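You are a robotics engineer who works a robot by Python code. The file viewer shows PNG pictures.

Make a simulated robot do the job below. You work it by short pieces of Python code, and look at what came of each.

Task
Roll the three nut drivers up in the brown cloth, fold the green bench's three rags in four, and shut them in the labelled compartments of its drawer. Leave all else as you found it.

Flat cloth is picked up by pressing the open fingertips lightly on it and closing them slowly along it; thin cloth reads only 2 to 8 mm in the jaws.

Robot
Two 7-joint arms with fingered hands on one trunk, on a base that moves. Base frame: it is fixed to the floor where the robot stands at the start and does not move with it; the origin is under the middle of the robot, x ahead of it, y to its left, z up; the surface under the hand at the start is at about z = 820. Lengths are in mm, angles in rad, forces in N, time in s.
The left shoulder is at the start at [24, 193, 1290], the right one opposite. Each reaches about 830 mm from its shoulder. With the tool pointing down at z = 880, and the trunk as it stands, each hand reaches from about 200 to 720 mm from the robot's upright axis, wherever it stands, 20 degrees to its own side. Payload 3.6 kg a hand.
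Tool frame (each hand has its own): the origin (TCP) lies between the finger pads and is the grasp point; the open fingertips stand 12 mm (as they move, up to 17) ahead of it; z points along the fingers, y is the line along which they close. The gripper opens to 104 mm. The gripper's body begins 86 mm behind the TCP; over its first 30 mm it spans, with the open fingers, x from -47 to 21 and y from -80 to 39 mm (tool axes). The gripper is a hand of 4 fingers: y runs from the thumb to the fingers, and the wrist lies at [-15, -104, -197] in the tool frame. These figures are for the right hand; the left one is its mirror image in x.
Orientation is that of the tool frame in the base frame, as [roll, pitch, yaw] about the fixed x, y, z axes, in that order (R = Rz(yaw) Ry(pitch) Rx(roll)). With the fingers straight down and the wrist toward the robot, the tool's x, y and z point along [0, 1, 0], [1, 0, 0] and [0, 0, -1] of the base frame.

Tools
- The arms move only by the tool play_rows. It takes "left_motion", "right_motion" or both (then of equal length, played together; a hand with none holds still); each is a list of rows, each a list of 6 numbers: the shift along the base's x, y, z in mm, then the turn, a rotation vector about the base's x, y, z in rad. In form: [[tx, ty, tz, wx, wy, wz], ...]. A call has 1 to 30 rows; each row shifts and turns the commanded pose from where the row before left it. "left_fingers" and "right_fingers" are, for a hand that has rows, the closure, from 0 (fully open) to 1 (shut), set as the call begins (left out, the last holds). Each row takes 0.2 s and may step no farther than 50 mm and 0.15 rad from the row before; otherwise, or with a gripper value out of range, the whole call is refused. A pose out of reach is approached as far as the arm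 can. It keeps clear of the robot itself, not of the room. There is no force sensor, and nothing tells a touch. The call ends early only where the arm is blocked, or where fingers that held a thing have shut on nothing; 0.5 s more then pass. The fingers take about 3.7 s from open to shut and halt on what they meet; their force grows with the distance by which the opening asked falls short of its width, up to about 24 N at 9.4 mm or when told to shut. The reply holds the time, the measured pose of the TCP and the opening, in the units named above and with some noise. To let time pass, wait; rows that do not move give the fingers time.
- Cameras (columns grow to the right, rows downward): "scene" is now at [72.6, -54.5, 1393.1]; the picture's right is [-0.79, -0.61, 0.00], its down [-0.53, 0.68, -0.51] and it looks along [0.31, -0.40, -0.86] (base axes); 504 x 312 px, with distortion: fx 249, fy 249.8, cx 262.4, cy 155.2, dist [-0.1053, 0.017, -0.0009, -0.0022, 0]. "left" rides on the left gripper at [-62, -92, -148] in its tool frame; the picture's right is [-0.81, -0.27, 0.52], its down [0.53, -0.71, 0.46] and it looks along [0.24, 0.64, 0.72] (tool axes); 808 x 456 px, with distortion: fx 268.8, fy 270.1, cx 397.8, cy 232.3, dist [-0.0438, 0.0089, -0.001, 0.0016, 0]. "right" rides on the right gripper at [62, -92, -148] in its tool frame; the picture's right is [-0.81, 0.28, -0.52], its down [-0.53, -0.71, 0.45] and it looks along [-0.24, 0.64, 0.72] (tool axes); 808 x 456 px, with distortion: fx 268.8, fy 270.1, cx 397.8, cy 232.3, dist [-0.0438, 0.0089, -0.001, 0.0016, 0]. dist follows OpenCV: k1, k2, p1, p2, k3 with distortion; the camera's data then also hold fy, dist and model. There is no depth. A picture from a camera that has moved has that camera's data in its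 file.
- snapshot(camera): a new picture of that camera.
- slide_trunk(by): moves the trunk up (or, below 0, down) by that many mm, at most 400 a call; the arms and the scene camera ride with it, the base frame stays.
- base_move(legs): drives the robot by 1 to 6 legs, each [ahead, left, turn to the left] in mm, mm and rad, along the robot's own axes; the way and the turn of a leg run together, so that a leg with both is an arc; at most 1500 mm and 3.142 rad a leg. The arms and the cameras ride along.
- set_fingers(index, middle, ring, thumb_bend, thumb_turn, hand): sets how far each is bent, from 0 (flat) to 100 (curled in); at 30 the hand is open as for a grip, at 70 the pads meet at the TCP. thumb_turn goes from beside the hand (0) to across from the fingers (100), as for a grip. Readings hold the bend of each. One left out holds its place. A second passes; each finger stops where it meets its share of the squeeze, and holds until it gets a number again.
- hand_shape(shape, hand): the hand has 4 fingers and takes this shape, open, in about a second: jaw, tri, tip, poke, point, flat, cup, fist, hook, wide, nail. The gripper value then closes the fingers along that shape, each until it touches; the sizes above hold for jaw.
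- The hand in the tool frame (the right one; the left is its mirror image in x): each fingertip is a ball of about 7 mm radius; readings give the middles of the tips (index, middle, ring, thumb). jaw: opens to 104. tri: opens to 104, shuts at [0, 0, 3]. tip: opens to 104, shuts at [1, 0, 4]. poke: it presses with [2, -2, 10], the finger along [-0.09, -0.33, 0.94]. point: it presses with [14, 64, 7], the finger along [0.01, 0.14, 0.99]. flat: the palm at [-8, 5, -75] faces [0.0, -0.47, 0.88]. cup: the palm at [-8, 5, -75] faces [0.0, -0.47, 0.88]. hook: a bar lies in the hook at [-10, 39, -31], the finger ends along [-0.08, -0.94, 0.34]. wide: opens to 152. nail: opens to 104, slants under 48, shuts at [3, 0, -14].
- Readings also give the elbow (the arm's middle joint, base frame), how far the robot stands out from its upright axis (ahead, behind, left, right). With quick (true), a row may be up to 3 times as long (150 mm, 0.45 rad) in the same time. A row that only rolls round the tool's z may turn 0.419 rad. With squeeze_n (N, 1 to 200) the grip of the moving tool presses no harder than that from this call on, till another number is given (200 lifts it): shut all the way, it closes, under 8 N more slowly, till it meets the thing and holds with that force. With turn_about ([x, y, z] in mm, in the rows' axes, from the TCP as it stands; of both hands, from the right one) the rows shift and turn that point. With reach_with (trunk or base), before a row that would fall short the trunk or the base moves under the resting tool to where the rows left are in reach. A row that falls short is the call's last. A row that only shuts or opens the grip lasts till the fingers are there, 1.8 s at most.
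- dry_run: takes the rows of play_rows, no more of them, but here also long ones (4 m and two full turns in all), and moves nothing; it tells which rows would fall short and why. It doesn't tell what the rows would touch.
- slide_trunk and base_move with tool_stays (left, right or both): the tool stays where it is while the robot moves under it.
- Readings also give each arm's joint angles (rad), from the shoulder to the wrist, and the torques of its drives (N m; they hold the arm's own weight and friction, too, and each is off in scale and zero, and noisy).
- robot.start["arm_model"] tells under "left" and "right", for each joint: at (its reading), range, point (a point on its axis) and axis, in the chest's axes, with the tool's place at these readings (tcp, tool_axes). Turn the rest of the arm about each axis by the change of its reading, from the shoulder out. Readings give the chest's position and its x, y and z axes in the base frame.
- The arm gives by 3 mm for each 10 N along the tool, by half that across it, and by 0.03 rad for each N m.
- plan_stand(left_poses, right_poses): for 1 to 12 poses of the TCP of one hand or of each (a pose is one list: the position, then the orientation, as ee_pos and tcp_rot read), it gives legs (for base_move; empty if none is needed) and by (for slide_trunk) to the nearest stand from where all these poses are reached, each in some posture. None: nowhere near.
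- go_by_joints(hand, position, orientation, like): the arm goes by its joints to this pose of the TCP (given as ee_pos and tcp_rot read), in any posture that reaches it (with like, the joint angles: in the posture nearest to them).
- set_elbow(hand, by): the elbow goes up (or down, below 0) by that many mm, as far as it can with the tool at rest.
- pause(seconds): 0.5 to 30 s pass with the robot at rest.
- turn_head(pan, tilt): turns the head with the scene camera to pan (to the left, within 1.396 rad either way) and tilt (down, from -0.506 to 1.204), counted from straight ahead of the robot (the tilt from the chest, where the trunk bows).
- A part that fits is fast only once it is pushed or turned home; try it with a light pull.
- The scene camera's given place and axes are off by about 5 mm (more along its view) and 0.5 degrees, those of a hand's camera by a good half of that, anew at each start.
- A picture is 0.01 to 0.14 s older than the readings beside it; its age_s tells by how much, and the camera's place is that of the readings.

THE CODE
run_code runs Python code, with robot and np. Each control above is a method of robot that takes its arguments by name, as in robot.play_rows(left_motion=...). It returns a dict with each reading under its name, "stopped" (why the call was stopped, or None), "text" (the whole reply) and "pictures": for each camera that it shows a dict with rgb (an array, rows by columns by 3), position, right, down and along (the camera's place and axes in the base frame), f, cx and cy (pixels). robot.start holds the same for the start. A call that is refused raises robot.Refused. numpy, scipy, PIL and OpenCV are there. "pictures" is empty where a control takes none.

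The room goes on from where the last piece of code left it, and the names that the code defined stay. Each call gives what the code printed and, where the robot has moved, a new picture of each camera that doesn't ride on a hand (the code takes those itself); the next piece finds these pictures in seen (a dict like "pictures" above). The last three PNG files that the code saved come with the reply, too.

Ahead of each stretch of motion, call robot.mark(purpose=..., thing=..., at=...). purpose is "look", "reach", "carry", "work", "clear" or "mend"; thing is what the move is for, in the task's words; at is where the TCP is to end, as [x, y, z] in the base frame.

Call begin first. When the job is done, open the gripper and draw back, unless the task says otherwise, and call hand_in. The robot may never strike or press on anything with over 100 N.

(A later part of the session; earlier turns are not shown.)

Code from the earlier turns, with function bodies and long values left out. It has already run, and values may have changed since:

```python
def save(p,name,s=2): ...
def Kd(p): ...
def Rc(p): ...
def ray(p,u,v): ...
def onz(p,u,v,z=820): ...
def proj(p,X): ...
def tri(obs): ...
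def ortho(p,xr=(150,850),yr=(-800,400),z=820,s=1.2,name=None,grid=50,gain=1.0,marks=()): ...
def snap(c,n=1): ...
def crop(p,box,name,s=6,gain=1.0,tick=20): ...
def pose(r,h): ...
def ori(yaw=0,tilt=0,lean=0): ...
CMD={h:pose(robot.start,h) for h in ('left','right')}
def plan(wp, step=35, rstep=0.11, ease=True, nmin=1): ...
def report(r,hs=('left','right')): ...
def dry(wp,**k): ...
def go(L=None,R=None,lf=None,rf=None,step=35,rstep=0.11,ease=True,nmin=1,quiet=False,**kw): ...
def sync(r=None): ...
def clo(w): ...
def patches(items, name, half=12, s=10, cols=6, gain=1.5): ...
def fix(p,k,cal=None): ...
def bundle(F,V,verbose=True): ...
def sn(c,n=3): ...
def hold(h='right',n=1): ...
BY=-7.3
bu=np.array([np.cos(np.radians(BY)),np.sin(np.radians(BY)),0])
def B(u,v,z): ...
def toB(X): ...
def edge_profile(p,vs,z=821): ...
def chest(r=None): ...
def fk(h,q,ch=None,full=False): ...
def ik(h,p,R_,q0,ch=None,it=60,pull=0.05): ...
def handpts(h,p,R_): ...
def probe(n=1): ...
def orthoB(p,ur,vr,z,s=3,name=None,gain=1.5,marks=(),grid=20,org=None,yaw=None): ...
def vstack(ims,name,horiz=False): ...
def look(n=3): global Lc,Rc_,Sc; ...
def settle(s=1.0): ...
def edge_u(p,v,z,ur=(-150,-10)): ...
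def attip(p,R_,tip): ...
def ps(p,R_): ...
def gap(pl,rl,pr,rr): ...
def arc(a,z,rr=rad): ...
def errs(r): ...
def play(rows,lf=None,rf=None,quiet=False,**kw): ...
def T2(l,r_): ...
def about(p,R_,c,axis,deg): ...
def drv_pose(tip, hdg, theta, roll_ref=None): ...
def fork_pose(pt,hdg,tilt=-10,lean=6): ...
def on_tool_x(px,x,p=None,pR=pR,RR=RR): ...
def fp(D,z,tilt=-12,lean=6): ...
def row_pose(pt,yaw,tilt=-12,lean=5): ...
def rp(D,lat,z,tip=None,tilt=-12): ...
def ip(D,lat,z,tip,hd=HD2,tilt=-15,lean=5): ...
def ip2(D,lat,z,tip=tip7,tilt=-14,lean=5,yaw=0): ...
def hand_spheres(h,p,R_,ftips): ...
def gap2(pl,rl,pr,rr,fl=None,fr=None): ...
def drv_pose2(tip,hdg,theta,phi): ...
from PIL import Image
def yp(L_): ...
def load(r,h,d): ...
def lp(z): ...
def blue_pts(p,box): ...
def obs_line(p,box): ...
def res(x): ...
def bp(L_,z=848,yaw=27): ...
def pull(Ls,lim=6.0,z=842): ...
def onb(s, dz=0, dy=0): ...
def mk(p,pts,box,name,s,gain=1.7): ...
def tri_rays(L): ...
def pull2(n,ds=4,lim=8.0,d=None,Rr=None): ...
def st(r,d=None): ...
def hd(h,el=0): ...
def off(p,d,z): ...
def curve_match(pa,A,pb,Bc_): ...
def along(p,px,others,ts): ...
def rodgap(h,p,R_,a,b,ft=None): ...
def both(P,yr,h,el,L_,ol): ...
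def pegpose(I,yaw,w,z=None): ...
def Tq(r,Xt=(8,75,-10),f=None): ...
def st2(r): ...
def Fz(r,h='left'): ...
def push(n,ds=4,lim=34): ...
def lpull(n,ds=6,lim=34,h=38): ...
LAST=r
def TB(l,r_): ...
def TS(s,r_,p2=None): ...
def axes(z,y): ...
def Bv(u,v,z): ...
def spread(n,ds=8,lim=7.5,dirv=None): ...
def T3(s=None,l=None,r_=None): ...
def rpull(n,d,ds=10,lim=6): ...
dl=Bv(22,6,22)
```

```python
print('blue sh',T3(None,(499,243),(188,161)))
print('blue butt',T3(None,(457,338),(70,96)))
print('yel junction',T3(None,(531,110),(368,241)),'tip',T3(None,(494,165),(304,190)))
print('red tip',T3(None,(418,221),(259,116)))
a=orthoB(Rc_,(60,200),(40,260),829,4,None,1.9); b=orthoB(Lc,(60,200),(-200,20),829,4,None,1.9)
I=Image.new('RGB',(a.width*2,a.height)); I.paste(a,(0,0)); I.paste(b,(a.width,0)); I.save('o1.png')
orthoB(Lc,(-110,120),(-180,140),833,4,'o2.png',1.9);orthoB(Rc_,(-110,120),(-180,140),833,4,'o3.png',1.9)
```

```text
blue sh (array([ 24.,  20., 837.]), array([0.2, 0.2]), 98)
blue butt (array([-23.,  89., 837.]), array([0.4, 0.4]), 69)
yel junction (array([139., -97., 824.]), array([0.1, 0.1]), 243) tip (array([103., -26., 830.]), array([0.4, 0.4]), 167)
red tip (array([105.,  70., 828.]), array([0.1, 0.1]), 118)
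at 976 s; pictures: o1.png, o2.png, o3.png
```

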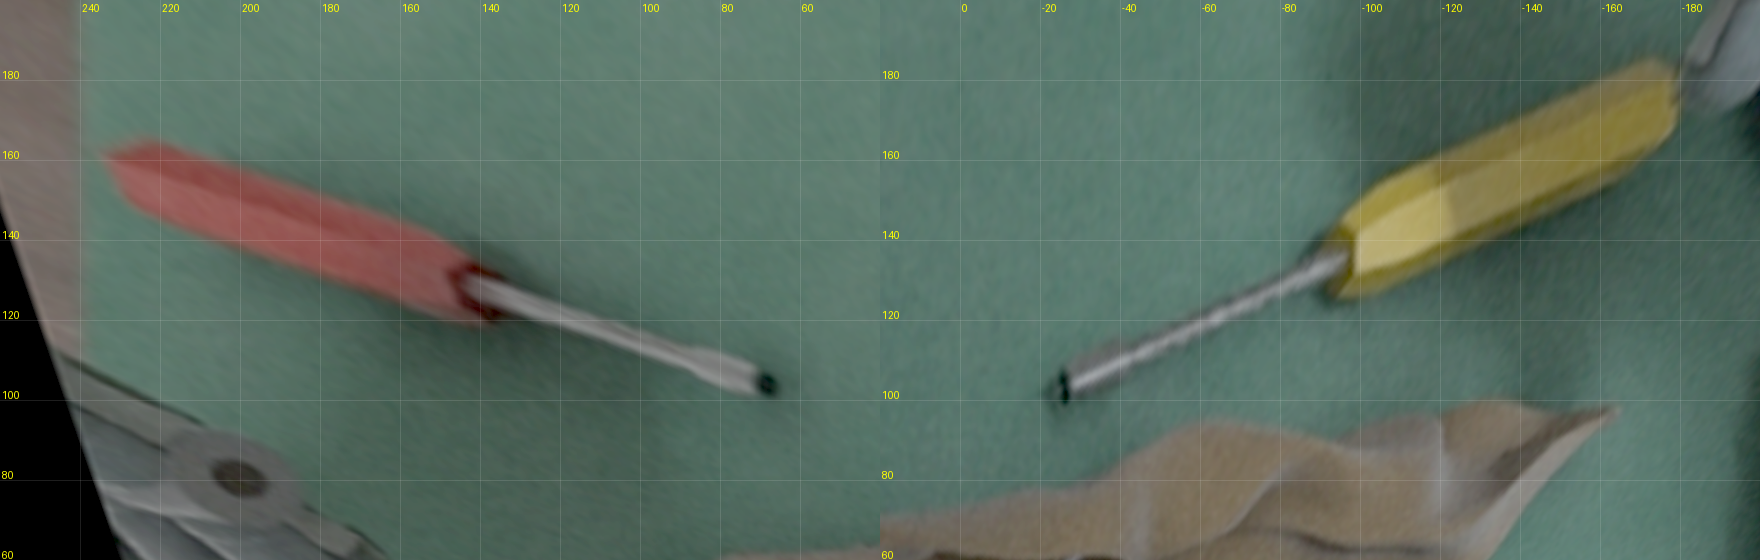

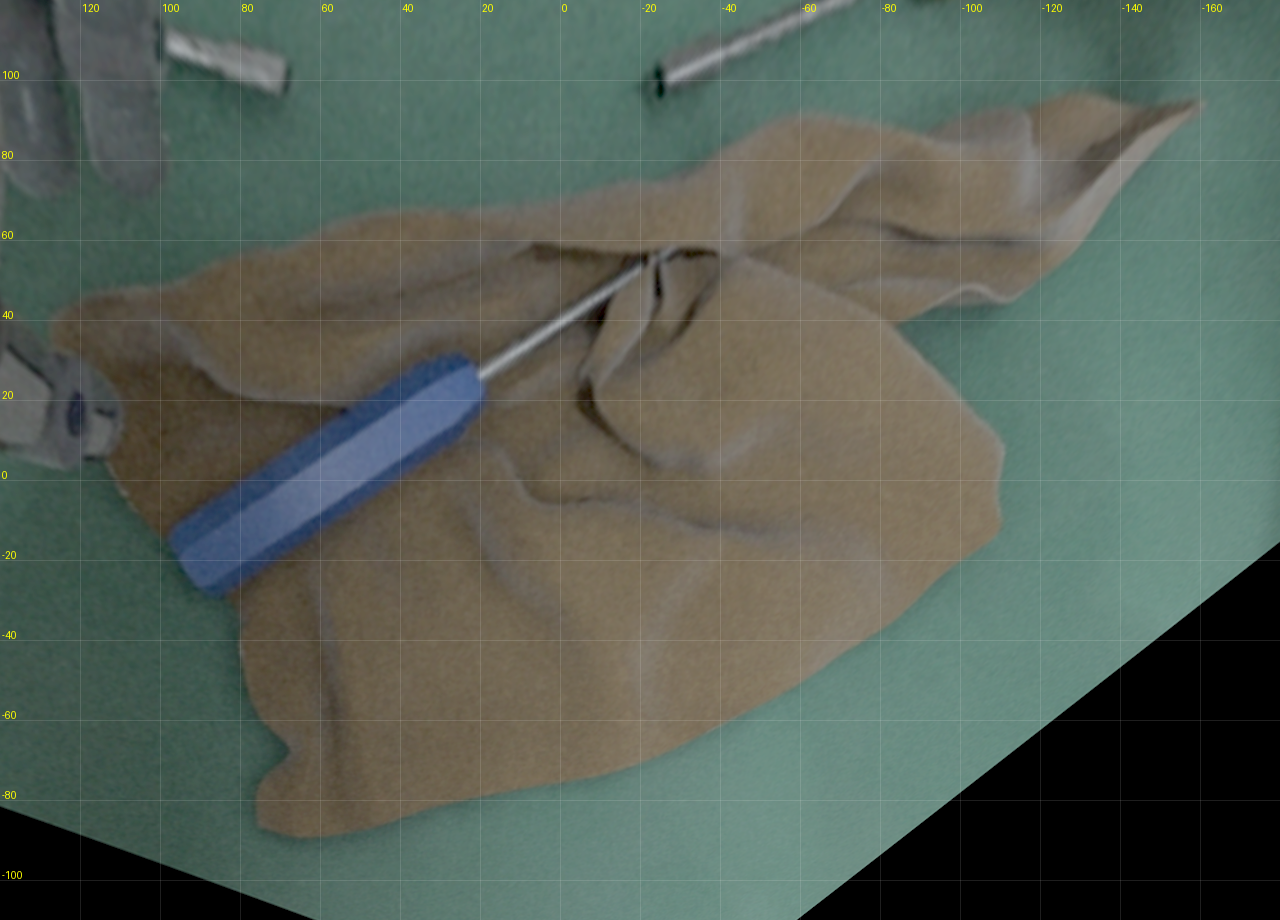

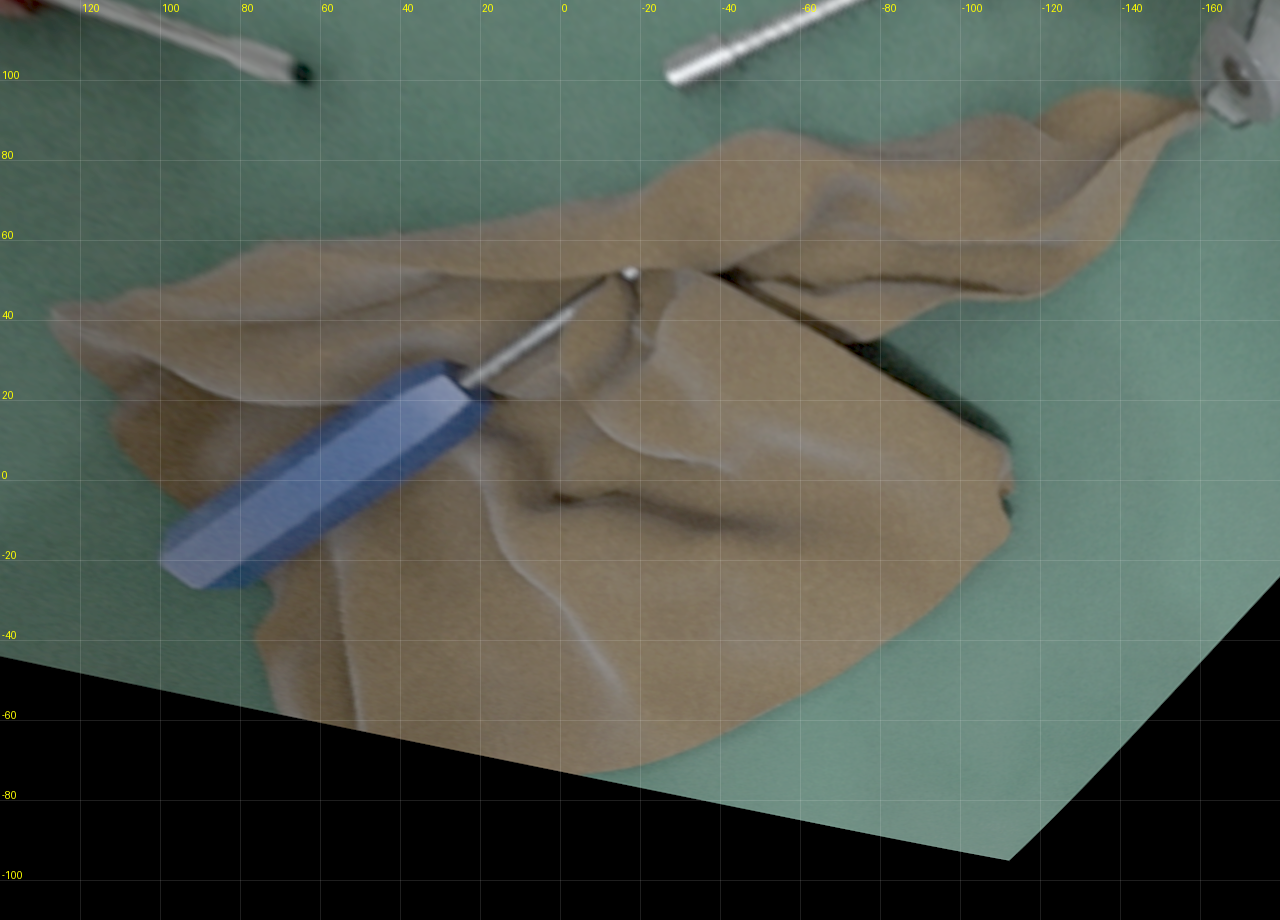

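```python
pL=B(0,56,838); oL=ori(26,0,0)
pR=B(155,-138,834); oR=ori(17,0,0)
print(gap2(pL,oL,pR,oR))
dry({'left':[(pL+[0,0,26],oL),(pL,oL)],'right':[(pR+[0,0,26],oR),(pR,oR)]})
robot.mark(purpose='reach',thing='nut drivers',at=pL.tolist())
go(L=[(B(4,70,888),ori(12,0,0)),(pL+[0,0,26],oL)],R=[(B(135,-140,885),ori(19,0,0)),(pR+[0,0,26],oR)],lf=clo(30),rf=clo(30),step=22)
look(2)
def tipsat(h,dz=0): return [CMD[h][0]-[0,0,dz]+CMD[h][1].apply(t) for t in LAST[h+'_fingertips']]
a=orthoB(Lc,(-60,80),(-40,140),836,5,None,1.8,marks=[np.r_[t[:2],836] for t in tipsat('left')]); b=orthoB(Rc_,(80,220),(-200,-20),829,5,None,1.8,marks=[np.r_[t[:2],829] for t in tipsat('right')])
I=Image.new('RGB',(a.width*2,a.height)); I.paste(a,(0,0)); I.paste(b,(a.width,0)); I.save('o1.png'); save(Rc_,'r.png',2)
```

```text
(np.float64(70.8), 28, 28)
dry 8 every row is in reach
left fingertips at the last pose, as now bent (base frame): [[518.0, 48.0, 834.0], [510.0, 63.0, 835.0], [504.0, 78.0, 838.0], [473.0, 33.0, 836.0]]
right fingertips at the last pose, as now bent (base frame): [[647.0, -157.0, 830.0], [652.0, -173.0, 830.0], [657.0, -188.0, 834.0], [600.0, -177.0, 831.0]]
left pos [494.8  43.  864.2] err [-0.2  0.1  0.2] rerr [-0.1  0.4  0.3] w 30.5 bend [59.0, 59.0, 58.0, 58.0, 100.0] elbow [225.0, 244.0, 1076.0]
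right pos [ 624.6 -169.7  860.1] err [ 0.5 -0.5  0.1] rerr [-0.   0.1  0.5] w 28.8 bend [58.0, 58.0, 59.0, 59.0, 100.0] elbow [250.0, -266.0, 1113.0]
["left joints allow a turn about the tool's z of: [2.443, -1.222]", "right joints allow a turn about the tool's z of: [1.222, -0.349]"]
at 978 s; pictures: scene, o1.png, r.png
```

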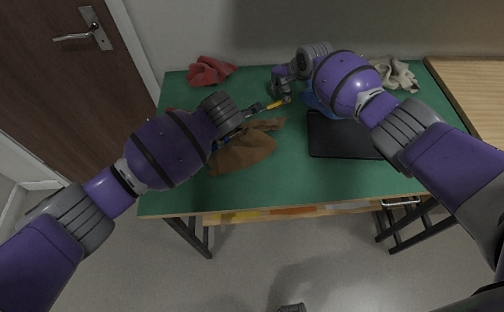

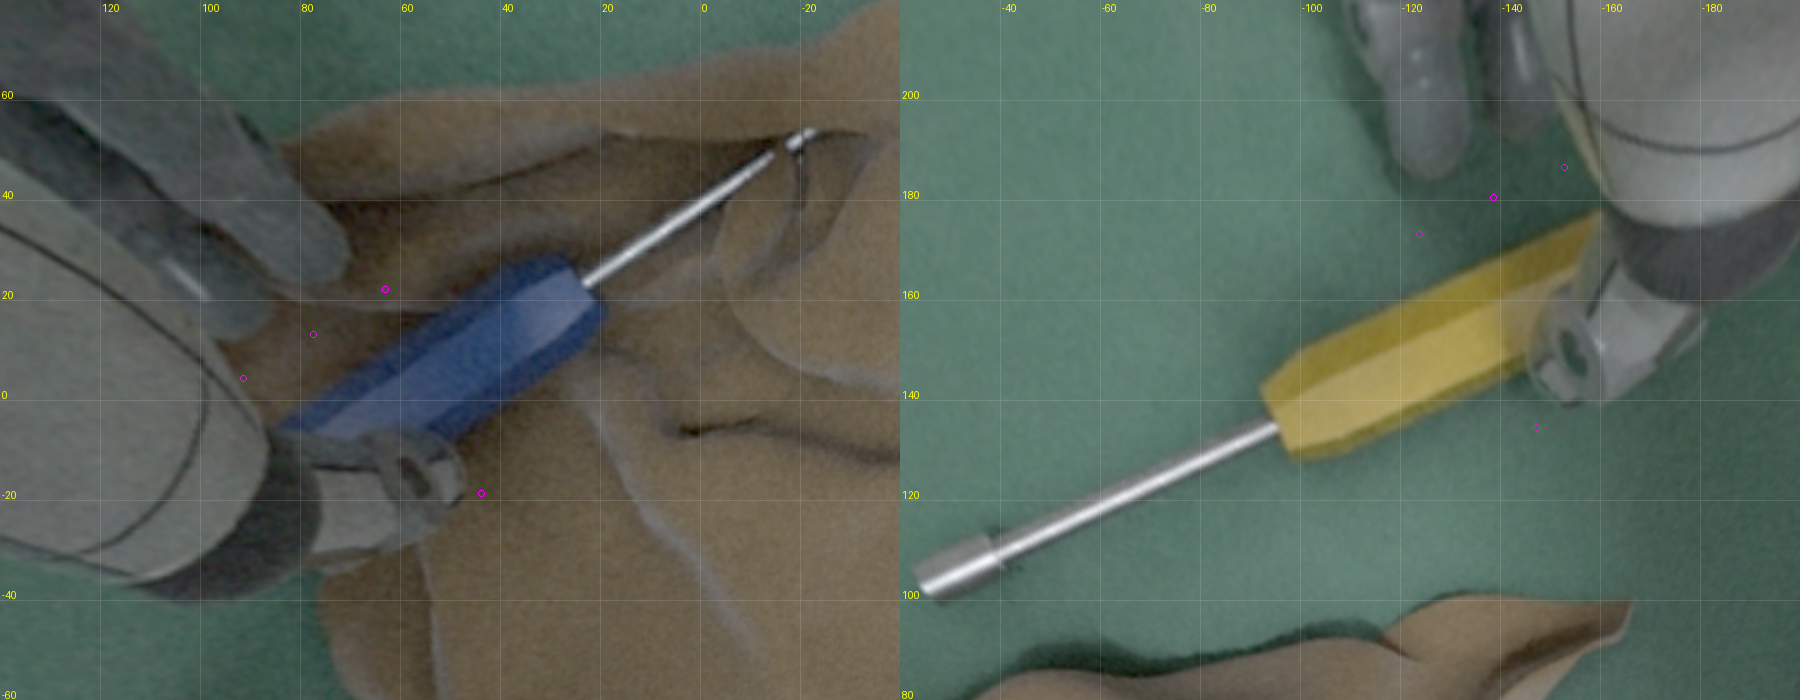

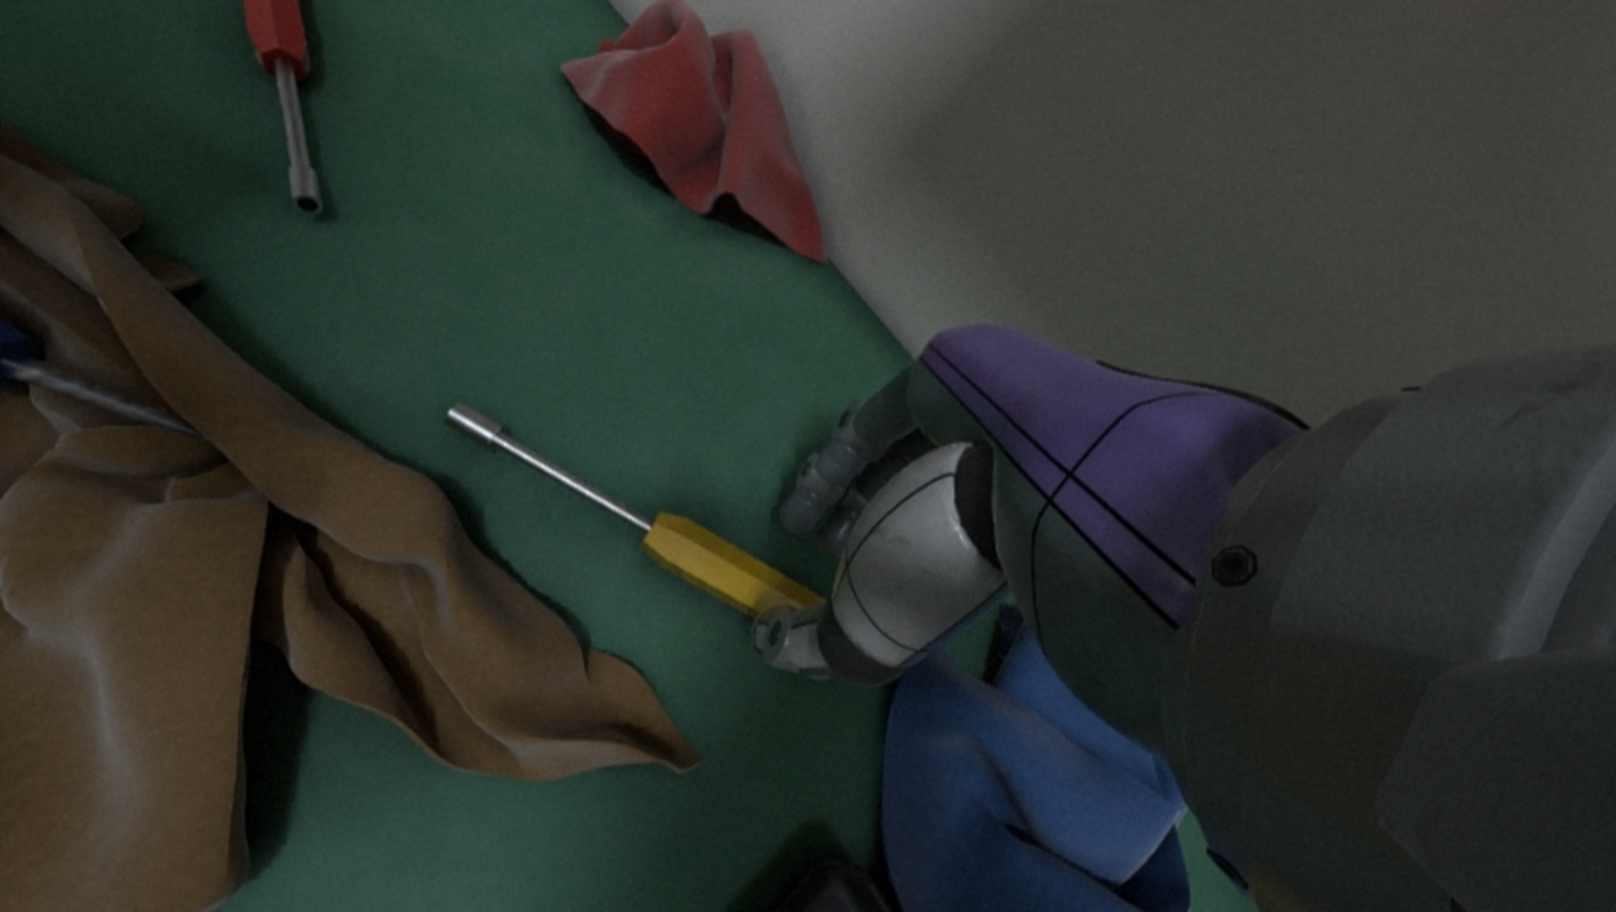

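```python
print(toB(onz(Rc_,100,139,826)),toB(onz(Rc_,70,107,830)))
pL=B(-0.5,56,838.5); pR=B(155.5,-138,834)
go(L=[(pL+[0,0,8],oL),(pL,oL)],R=[(pR+[0,0,8],oR),(pR,oR)],step=[12,6],quiet=True)
r=play(hold(['left','right'],2),lf=1.0,rf=1.0,squeeze_n=10)
robot.mark(purpose='carry',thing='blue nut driver',at=B(25,74,843).tolist())
go(L=[(B(1,57,852),ori(25,0,3)),(B(14,66,856),ori(17,0,4)),(B(25,73,850),ori(9,0,2))],R=[(pR+[0,0,14],oR),(B(148,-140,868),oR),(B(135,-142,885),ori(14,0,0))],step=9)
look(2)
save(Lc,'l.png',2); save(Rc_,'r.png',2)
```

```text
[ 65.71446399  47.36833115 826.        ] [ 61.93298056  70.24915157 830.        ]
left pos [494.4  43.1 838.7] err [-0.1  0.1  0.2] rerr [-0.1  0.4  0.2] w 13.4 bend [65.0, 66.0, 69.0, 63.0, 100.0] elbow [220.0, 238.0, 1069.0]
right pos [ 625.1 -170.4  834.3] err [ 0.5 -1.2  0.3] rerr [-0.   0.1  0. ] w 13.7 bend [65.0, 66.0, 67.0, 63.0, 100.0] elbow [254.0, -250.0, 1113.0]
["left joints allow a turn about the tool's z of: [2.269, -1.047]", "right joints allow a turn about the tool's z of: [1.047, 0.0]"]
left pos [522.   56.5 850.5] err [ 0.  -0.1  0.5] rerr [-0.   0.3  0.3] w 13.4 bend [65.0, 67.0, 69.0, 63.0, 100.0] elbow [231.0, 265.0, 1089.0]
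right pos [ 604.1 -171.7  885.2] err [ 0.3 -1.1  0.2] rerr [-0.2  0.3  0.3] w 14.0 bend [65.0, 66.0, 66.0, 63.0, 100.0] elbow [231.0, -293.0, 1100.0]
["left joints allow a turn about the tool's z of: [1.745, -1.222]", "right joints allow a turn about the tool's z of: [1.396, -0.698]"]
at 983 s; pictures: scene, l.png, r.png
```

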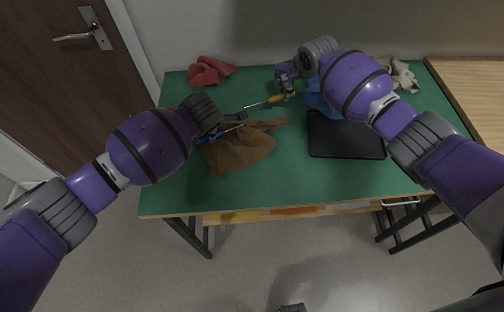

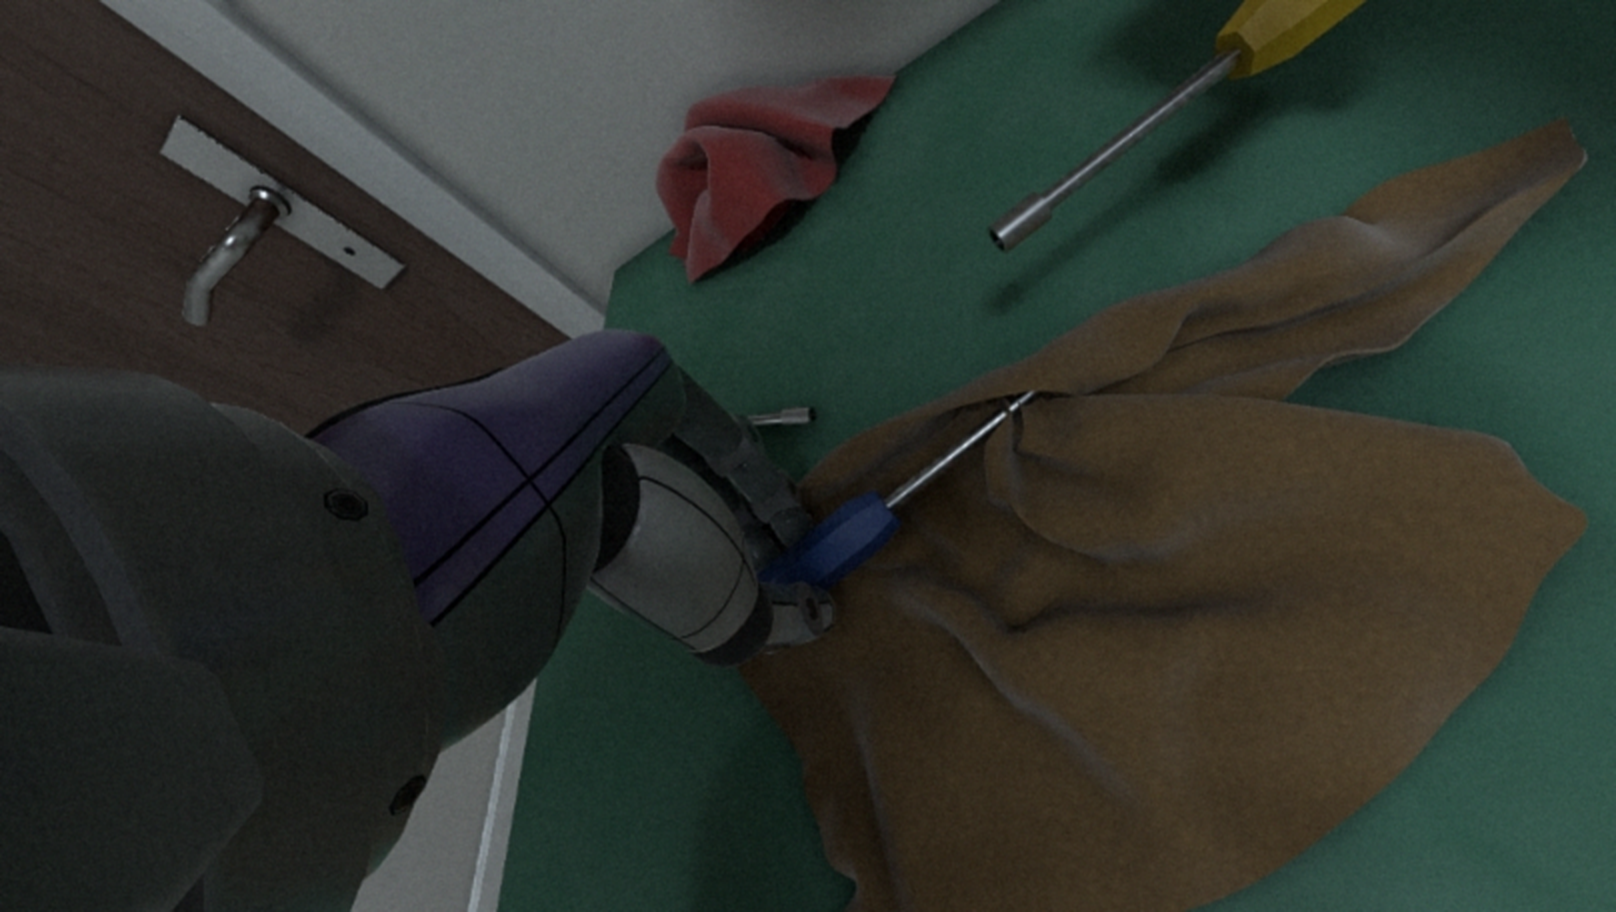

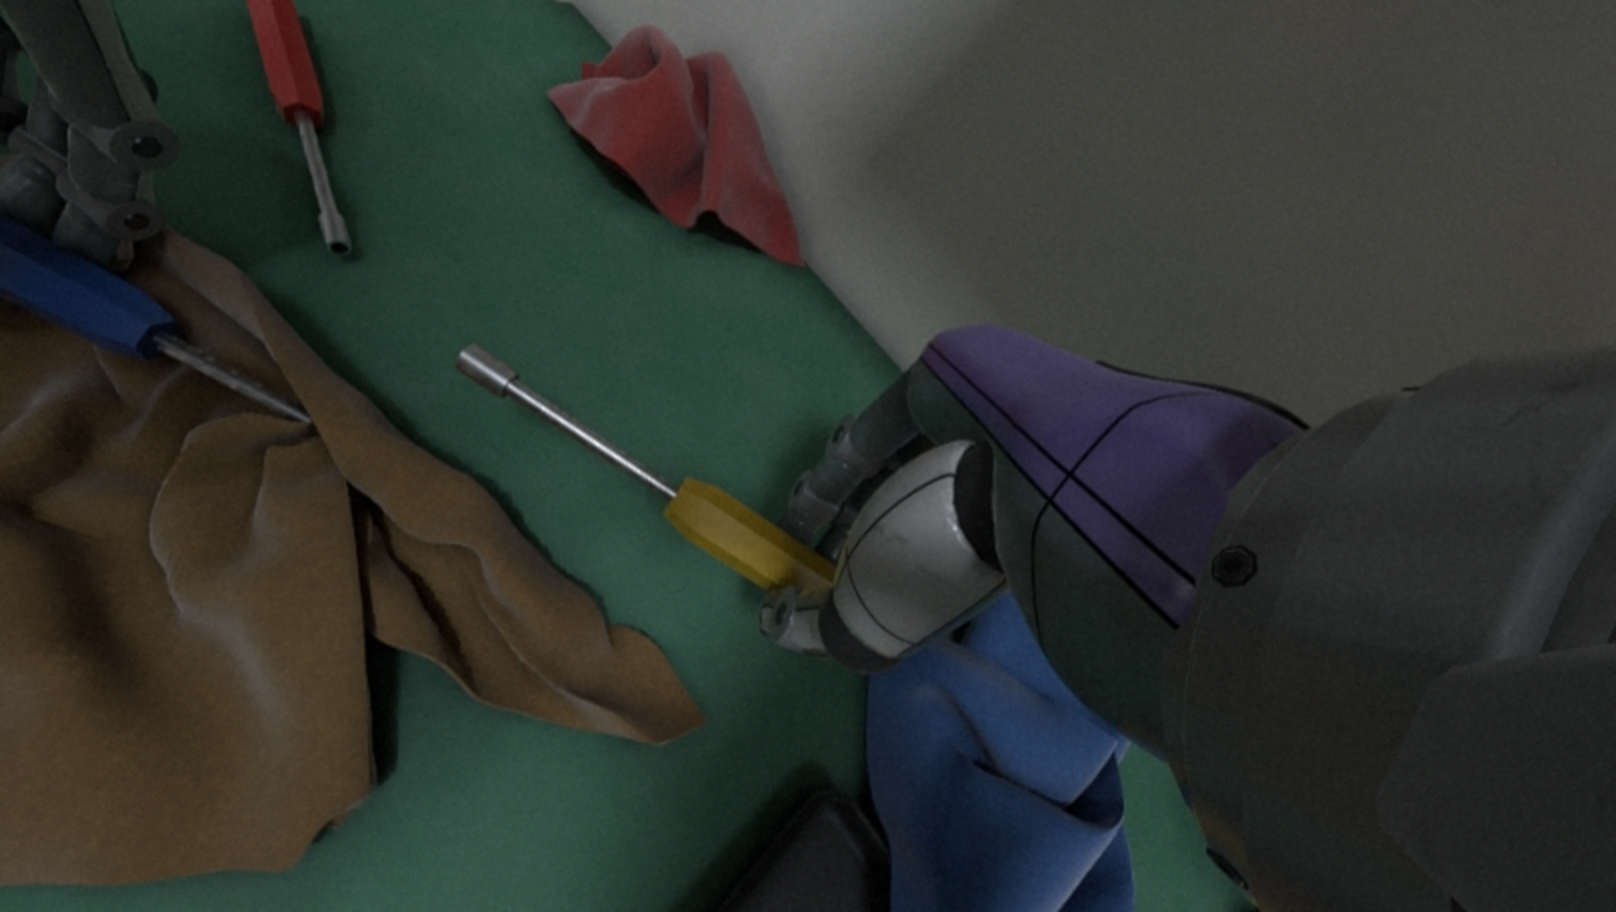

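```python
go(L=[(B(22,72,844),ori(10,0,1)),(B(21,71.5,840),ori(10,0,0))],step=5,quiet=True)
print(LAST['left_ee_pos'])
play(hold('left',1),lf=clo(31),quiet=True)
pL=B(142.5,184,834); oL=ori(-25.5,0,0)
dry({'left':[(B(21,72,868),ori(10,0,0)),(pL+[0,0,28],oL),(pL,oL)]})
robot.mark(purpose='reach',thing='red nut driver',at=pL.tolist())
go(L=[(B(21,72,866),ori(10,0,0)),(B(80,130,895),ori(-10,0,0)),(pL+[0,0,28],oL)],step=[12,30,26])
look(2)
orthoB(Sc,(-160,220),(-220,260),833,3,'o1.png',1.5)
orthoB(Lc,(60,220),(40,260),829,4,'o2.png',1.9,marks=[np.r_[t[:2],829] for t in tipsat('left')]); save(Rc_,'r.png',2)
```

```text
[517.6, 55.5, 840.6]
dry 9 left hand would fall short: row 8, 9 (row 8: the arm is stretched; short by 8.0 mm and 0.052 rad; the last pose is in reach with the trunk moved by -100.0 mm; with reach_with the robot looks for a place from which the rows are in reach)
left fingertips at the last pose, as now bent (base frame): [[670.0, 137.0, 831.0], [678.0, 152.0, 832.0], [685.0, 168.0, 835.0], [631.0, 162.0, 832.0]]
left pos [648.2 150.  865.5] err [-4.4 -1.8  3.5] rerr [0.  0.3 0.9] w 32.8 bend [58.0, 58.0, 58.0, 57.0, 100.0] elbow [291.0, 206.0, 1168.0]
['left hand out of reach, approached as far as the arm can: row 11 (row 11: the arm is stretched; short by 5.0 mm and 0.017 rad)', "left joints allow a turn about the tool's z of: [0.0, 0.0]"]
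at 988 s; pictures: scene, o1.png, o2.png, r.png
```

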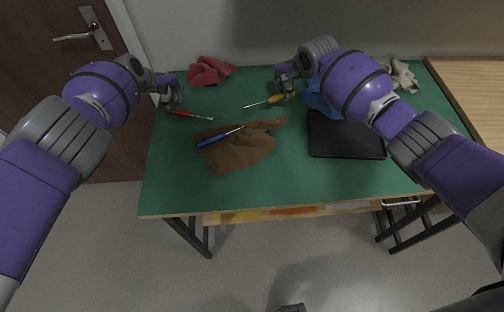

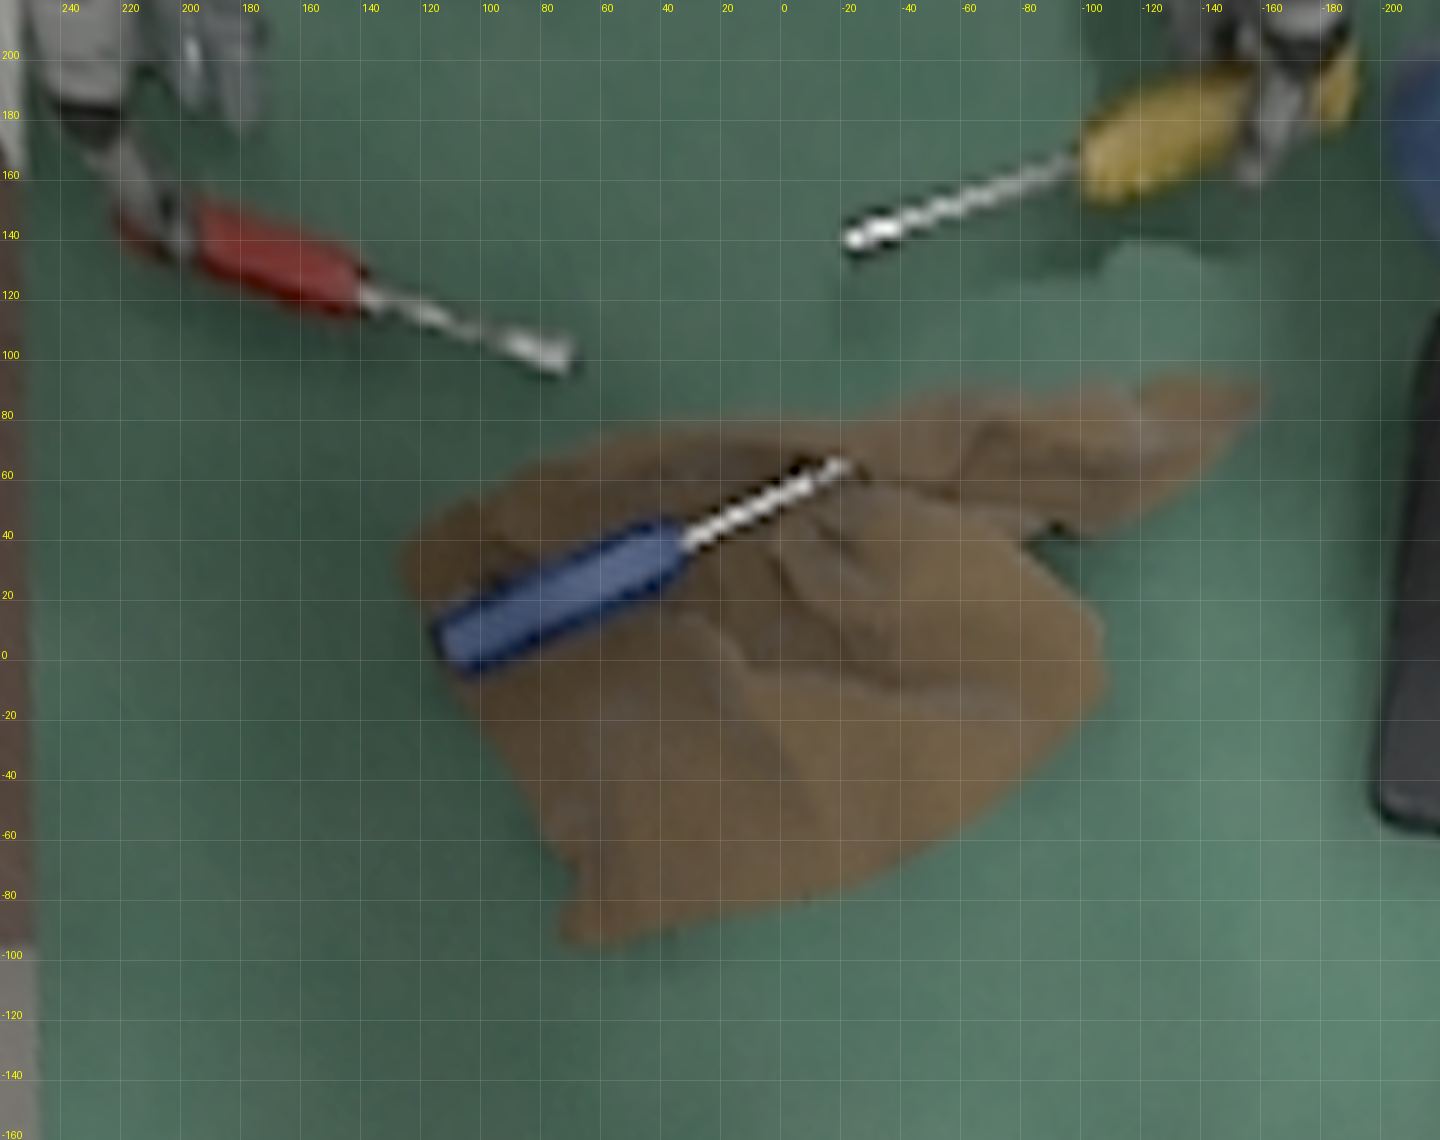

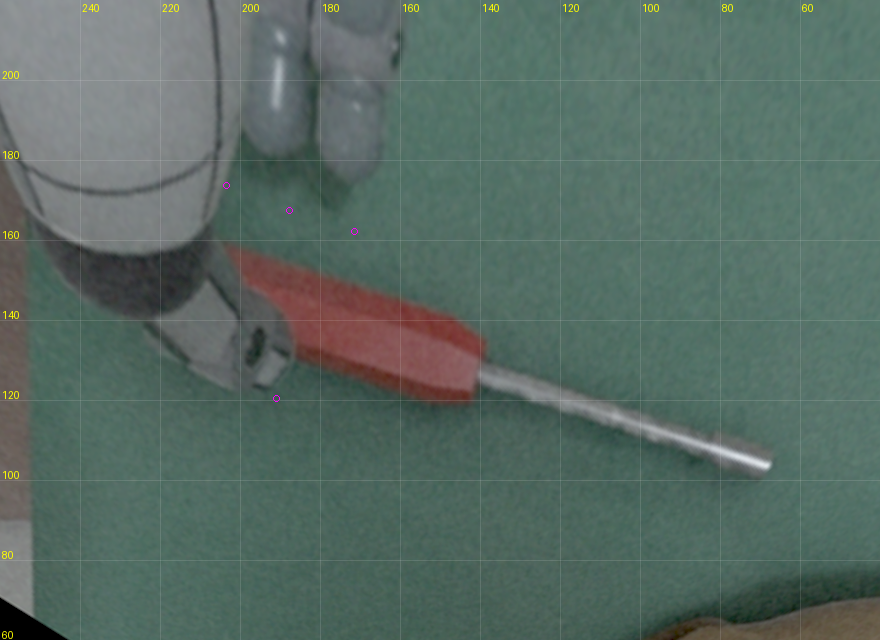

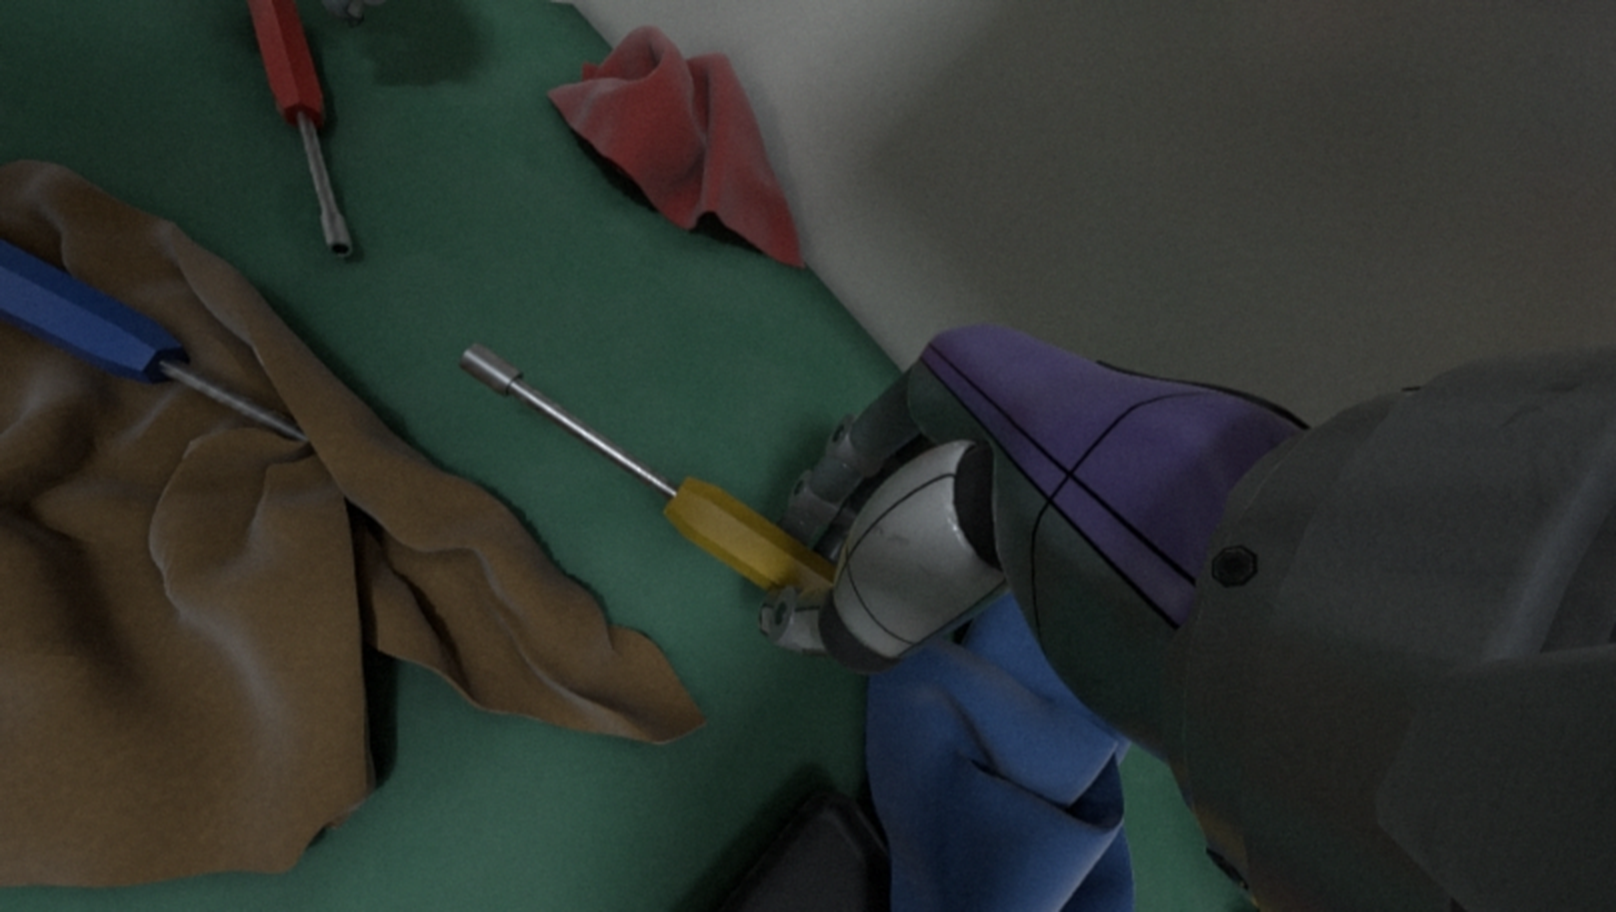

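```python
robot.mark(purpose='reach',thing='red nut driver',at=pL.tolist())
r=robot.base_move(legs=[[75,0,0]],tool_stays='both'); LAST=r; print(r['text'][:300]); print(r['robot x, y, heading'],r['left_ee_pos'],r['right_ee_pos'],r['right_gripper_width'])
sync()
pL=B(141.5,183,834); oL=ori(-25.5,0,0)
go(L=[(pL+[0,0,22],oL)],step=10)
look(2)
orthoB(Lc,(60,220),(40,260),829,4,'o2.png',1.9,marks=[np.r_[t[:2],829] for t in tipsat('left')])
orthoB(Sc,(-160,220),(-220,260),833,3,'o1.png',1.5)
```

```text
clock: 990.6
left_ee_pos: [648.9, 149.6, 866.0]
left_tcp_rot: [-3.136, -0.002, 1.143]
left_gripper_width: 32.8
left_shape: jaw
left_bend: [58.0, 58.0, 58.0, 57.0, 100.0]
left_fingertips: [[-5.9, 22.7, 3.4], [11.1, 22.5, 2.9], [28.1, 23.5, 0.3], [-0.3, -23.3, 2.8]]
left_joint angles: [1.143, 0.545, -
[55.6, -4.3, -0.001] [648.9, 149.6, 866.0] [604.5, -171.3, 885.5] 13.2
left pos [651.8 150.9 856.5] err [ 0.3 -0.   0.5] rerr [ 0.1 -0.3  0.2] w 32.8 bend [58.0, 58.0, 58.0, 57.0, 100.0] elbow [309.0, 327.0, 1127.0]
["left joints allow a turn about the tool's z of: [0.698, -1.745]"]
at 991 s; pictures: scene, o2.png, o1.png
```

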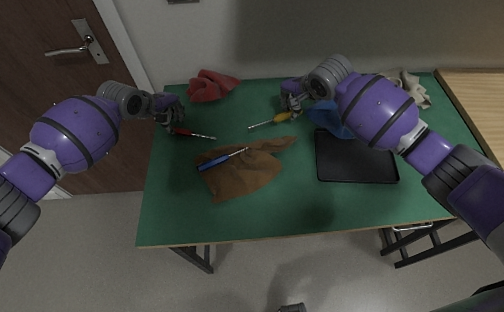

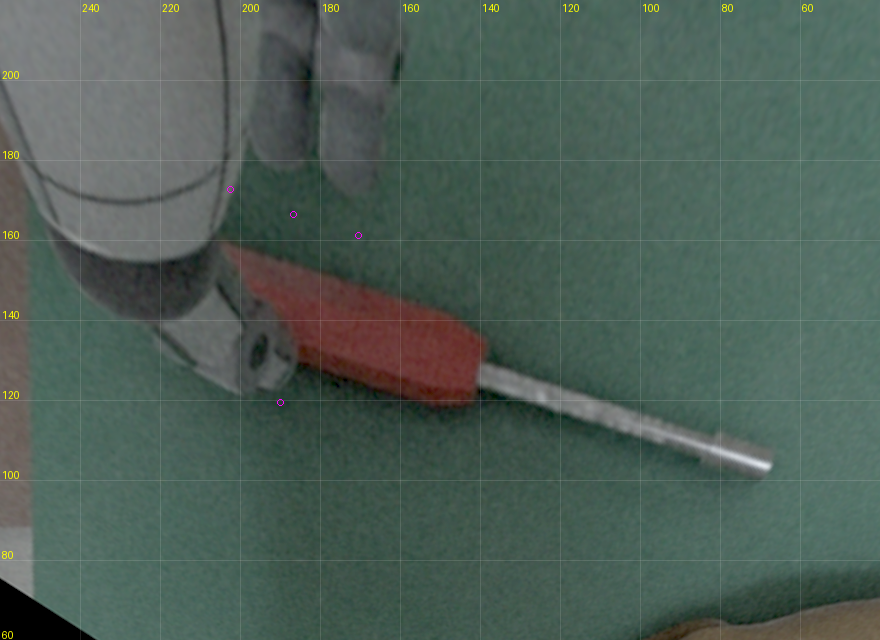

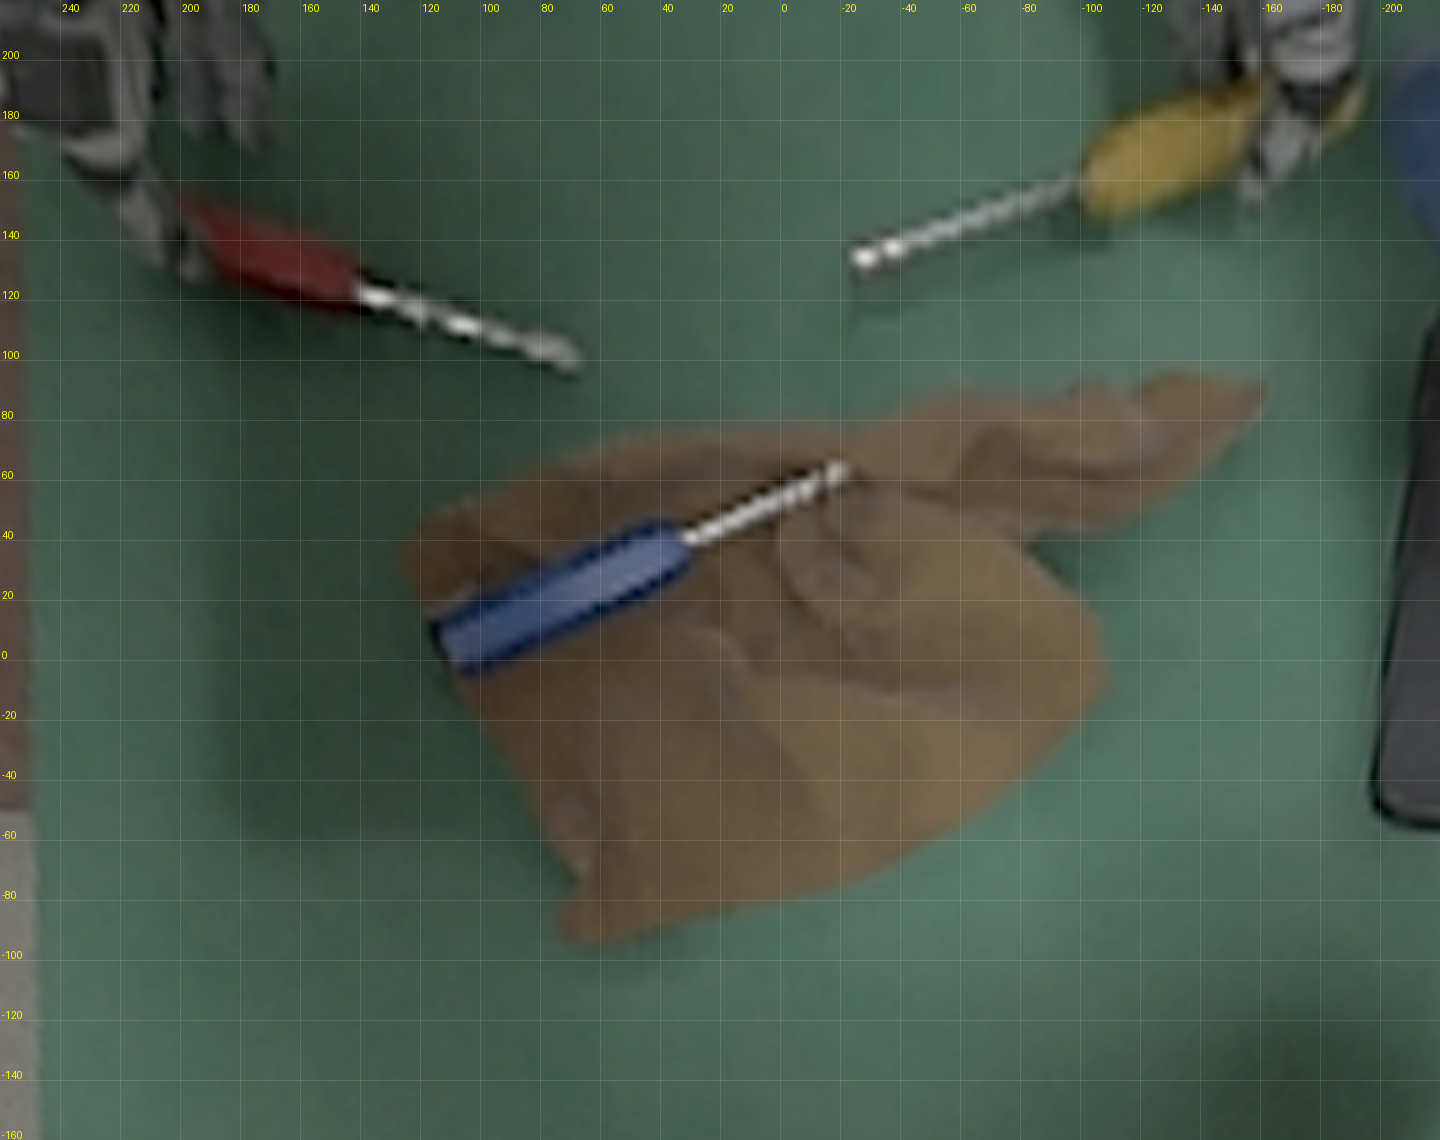

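```python
go(L=[(pL+[0,0,7],oL),(pL,oL)],step=[12,6],quiet=True)
r=play(hold('left',2),lf=1.0,squeeze_n=10)
RO=np.array([3.,112.]); ra=np.radians(23.6); rd=np.array([np.sin(ra),-np.cos(ra)]); rn=np.array([np.cos(ra),np.sin(ra)])
def RB(x,l,z): q=RO+x*rd+l*rn; return B(q[0],q[1],z)
def toR(p): q=toB(p); return np.array([(q[:2]-RO)@rd,(q[:2]-RO)@rn,q[2]])
RY=23.6+BY
tL=RB(55,-22,848); oT=ori(RY,-30,0)
robot.mark(purpose='carry',thing='red nut driver',at=tL.tolist())
wp=[(pL+[0,0,22],oL),(B(85,135,885),ori(-12,-10,0)),(B(20,75,888),ori(8,-24,0)),(tL+[0,0,18],oT)]
print([gap2(*w,*CMD['right']) for w in wp])
go(L=wp,step=[14,28,28,16])
look(2)
save(Lc,'l.png',2)
orthoB(Rc_,(-60,120),(-100,140),836,5,'o2.png',1.9,marks=[RB(0,0,836),RB(88,0,836)]);orthoB(Lc,(-60,120),(-100,140),836,5,'o3.png',1.9,marks=[RB(0,0,836),RB(88,0,836)])
```

```text
left pos [651.9 151.3 833.9] err [ 0.4  0.4 -0.1] rerr [ 0.1 -0.3  0.2] w 16.2 bend [65.0, 65.0, 67.0, 63.0, 100.0] elbow [309.0, 317.0, 1118.0]
["left joints allow a turn about the tool's z of: [0.524, -1.571]"]
[(np.float64(229.0), 28, 28), (np.float64(168.0), 28, 28), (np.float64(125.0), 28, 28), (np.float64(127.8), 28, 28)]
left pos [499.9  39.1 865.9] err [ 0.5 -0.  -0.1] rerr [-0.2  0.1 -0.2] w 16.5 bend [65.0, 66.0, 67.0, 63.0, 100.0] elbow [178.0, 256.0, 1001.0]
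["left joints allow a turn about the tool's z of: [5.411, -1.396]"]
at 997 s; pictures: scene, l.png, o2.png, o3.png
```

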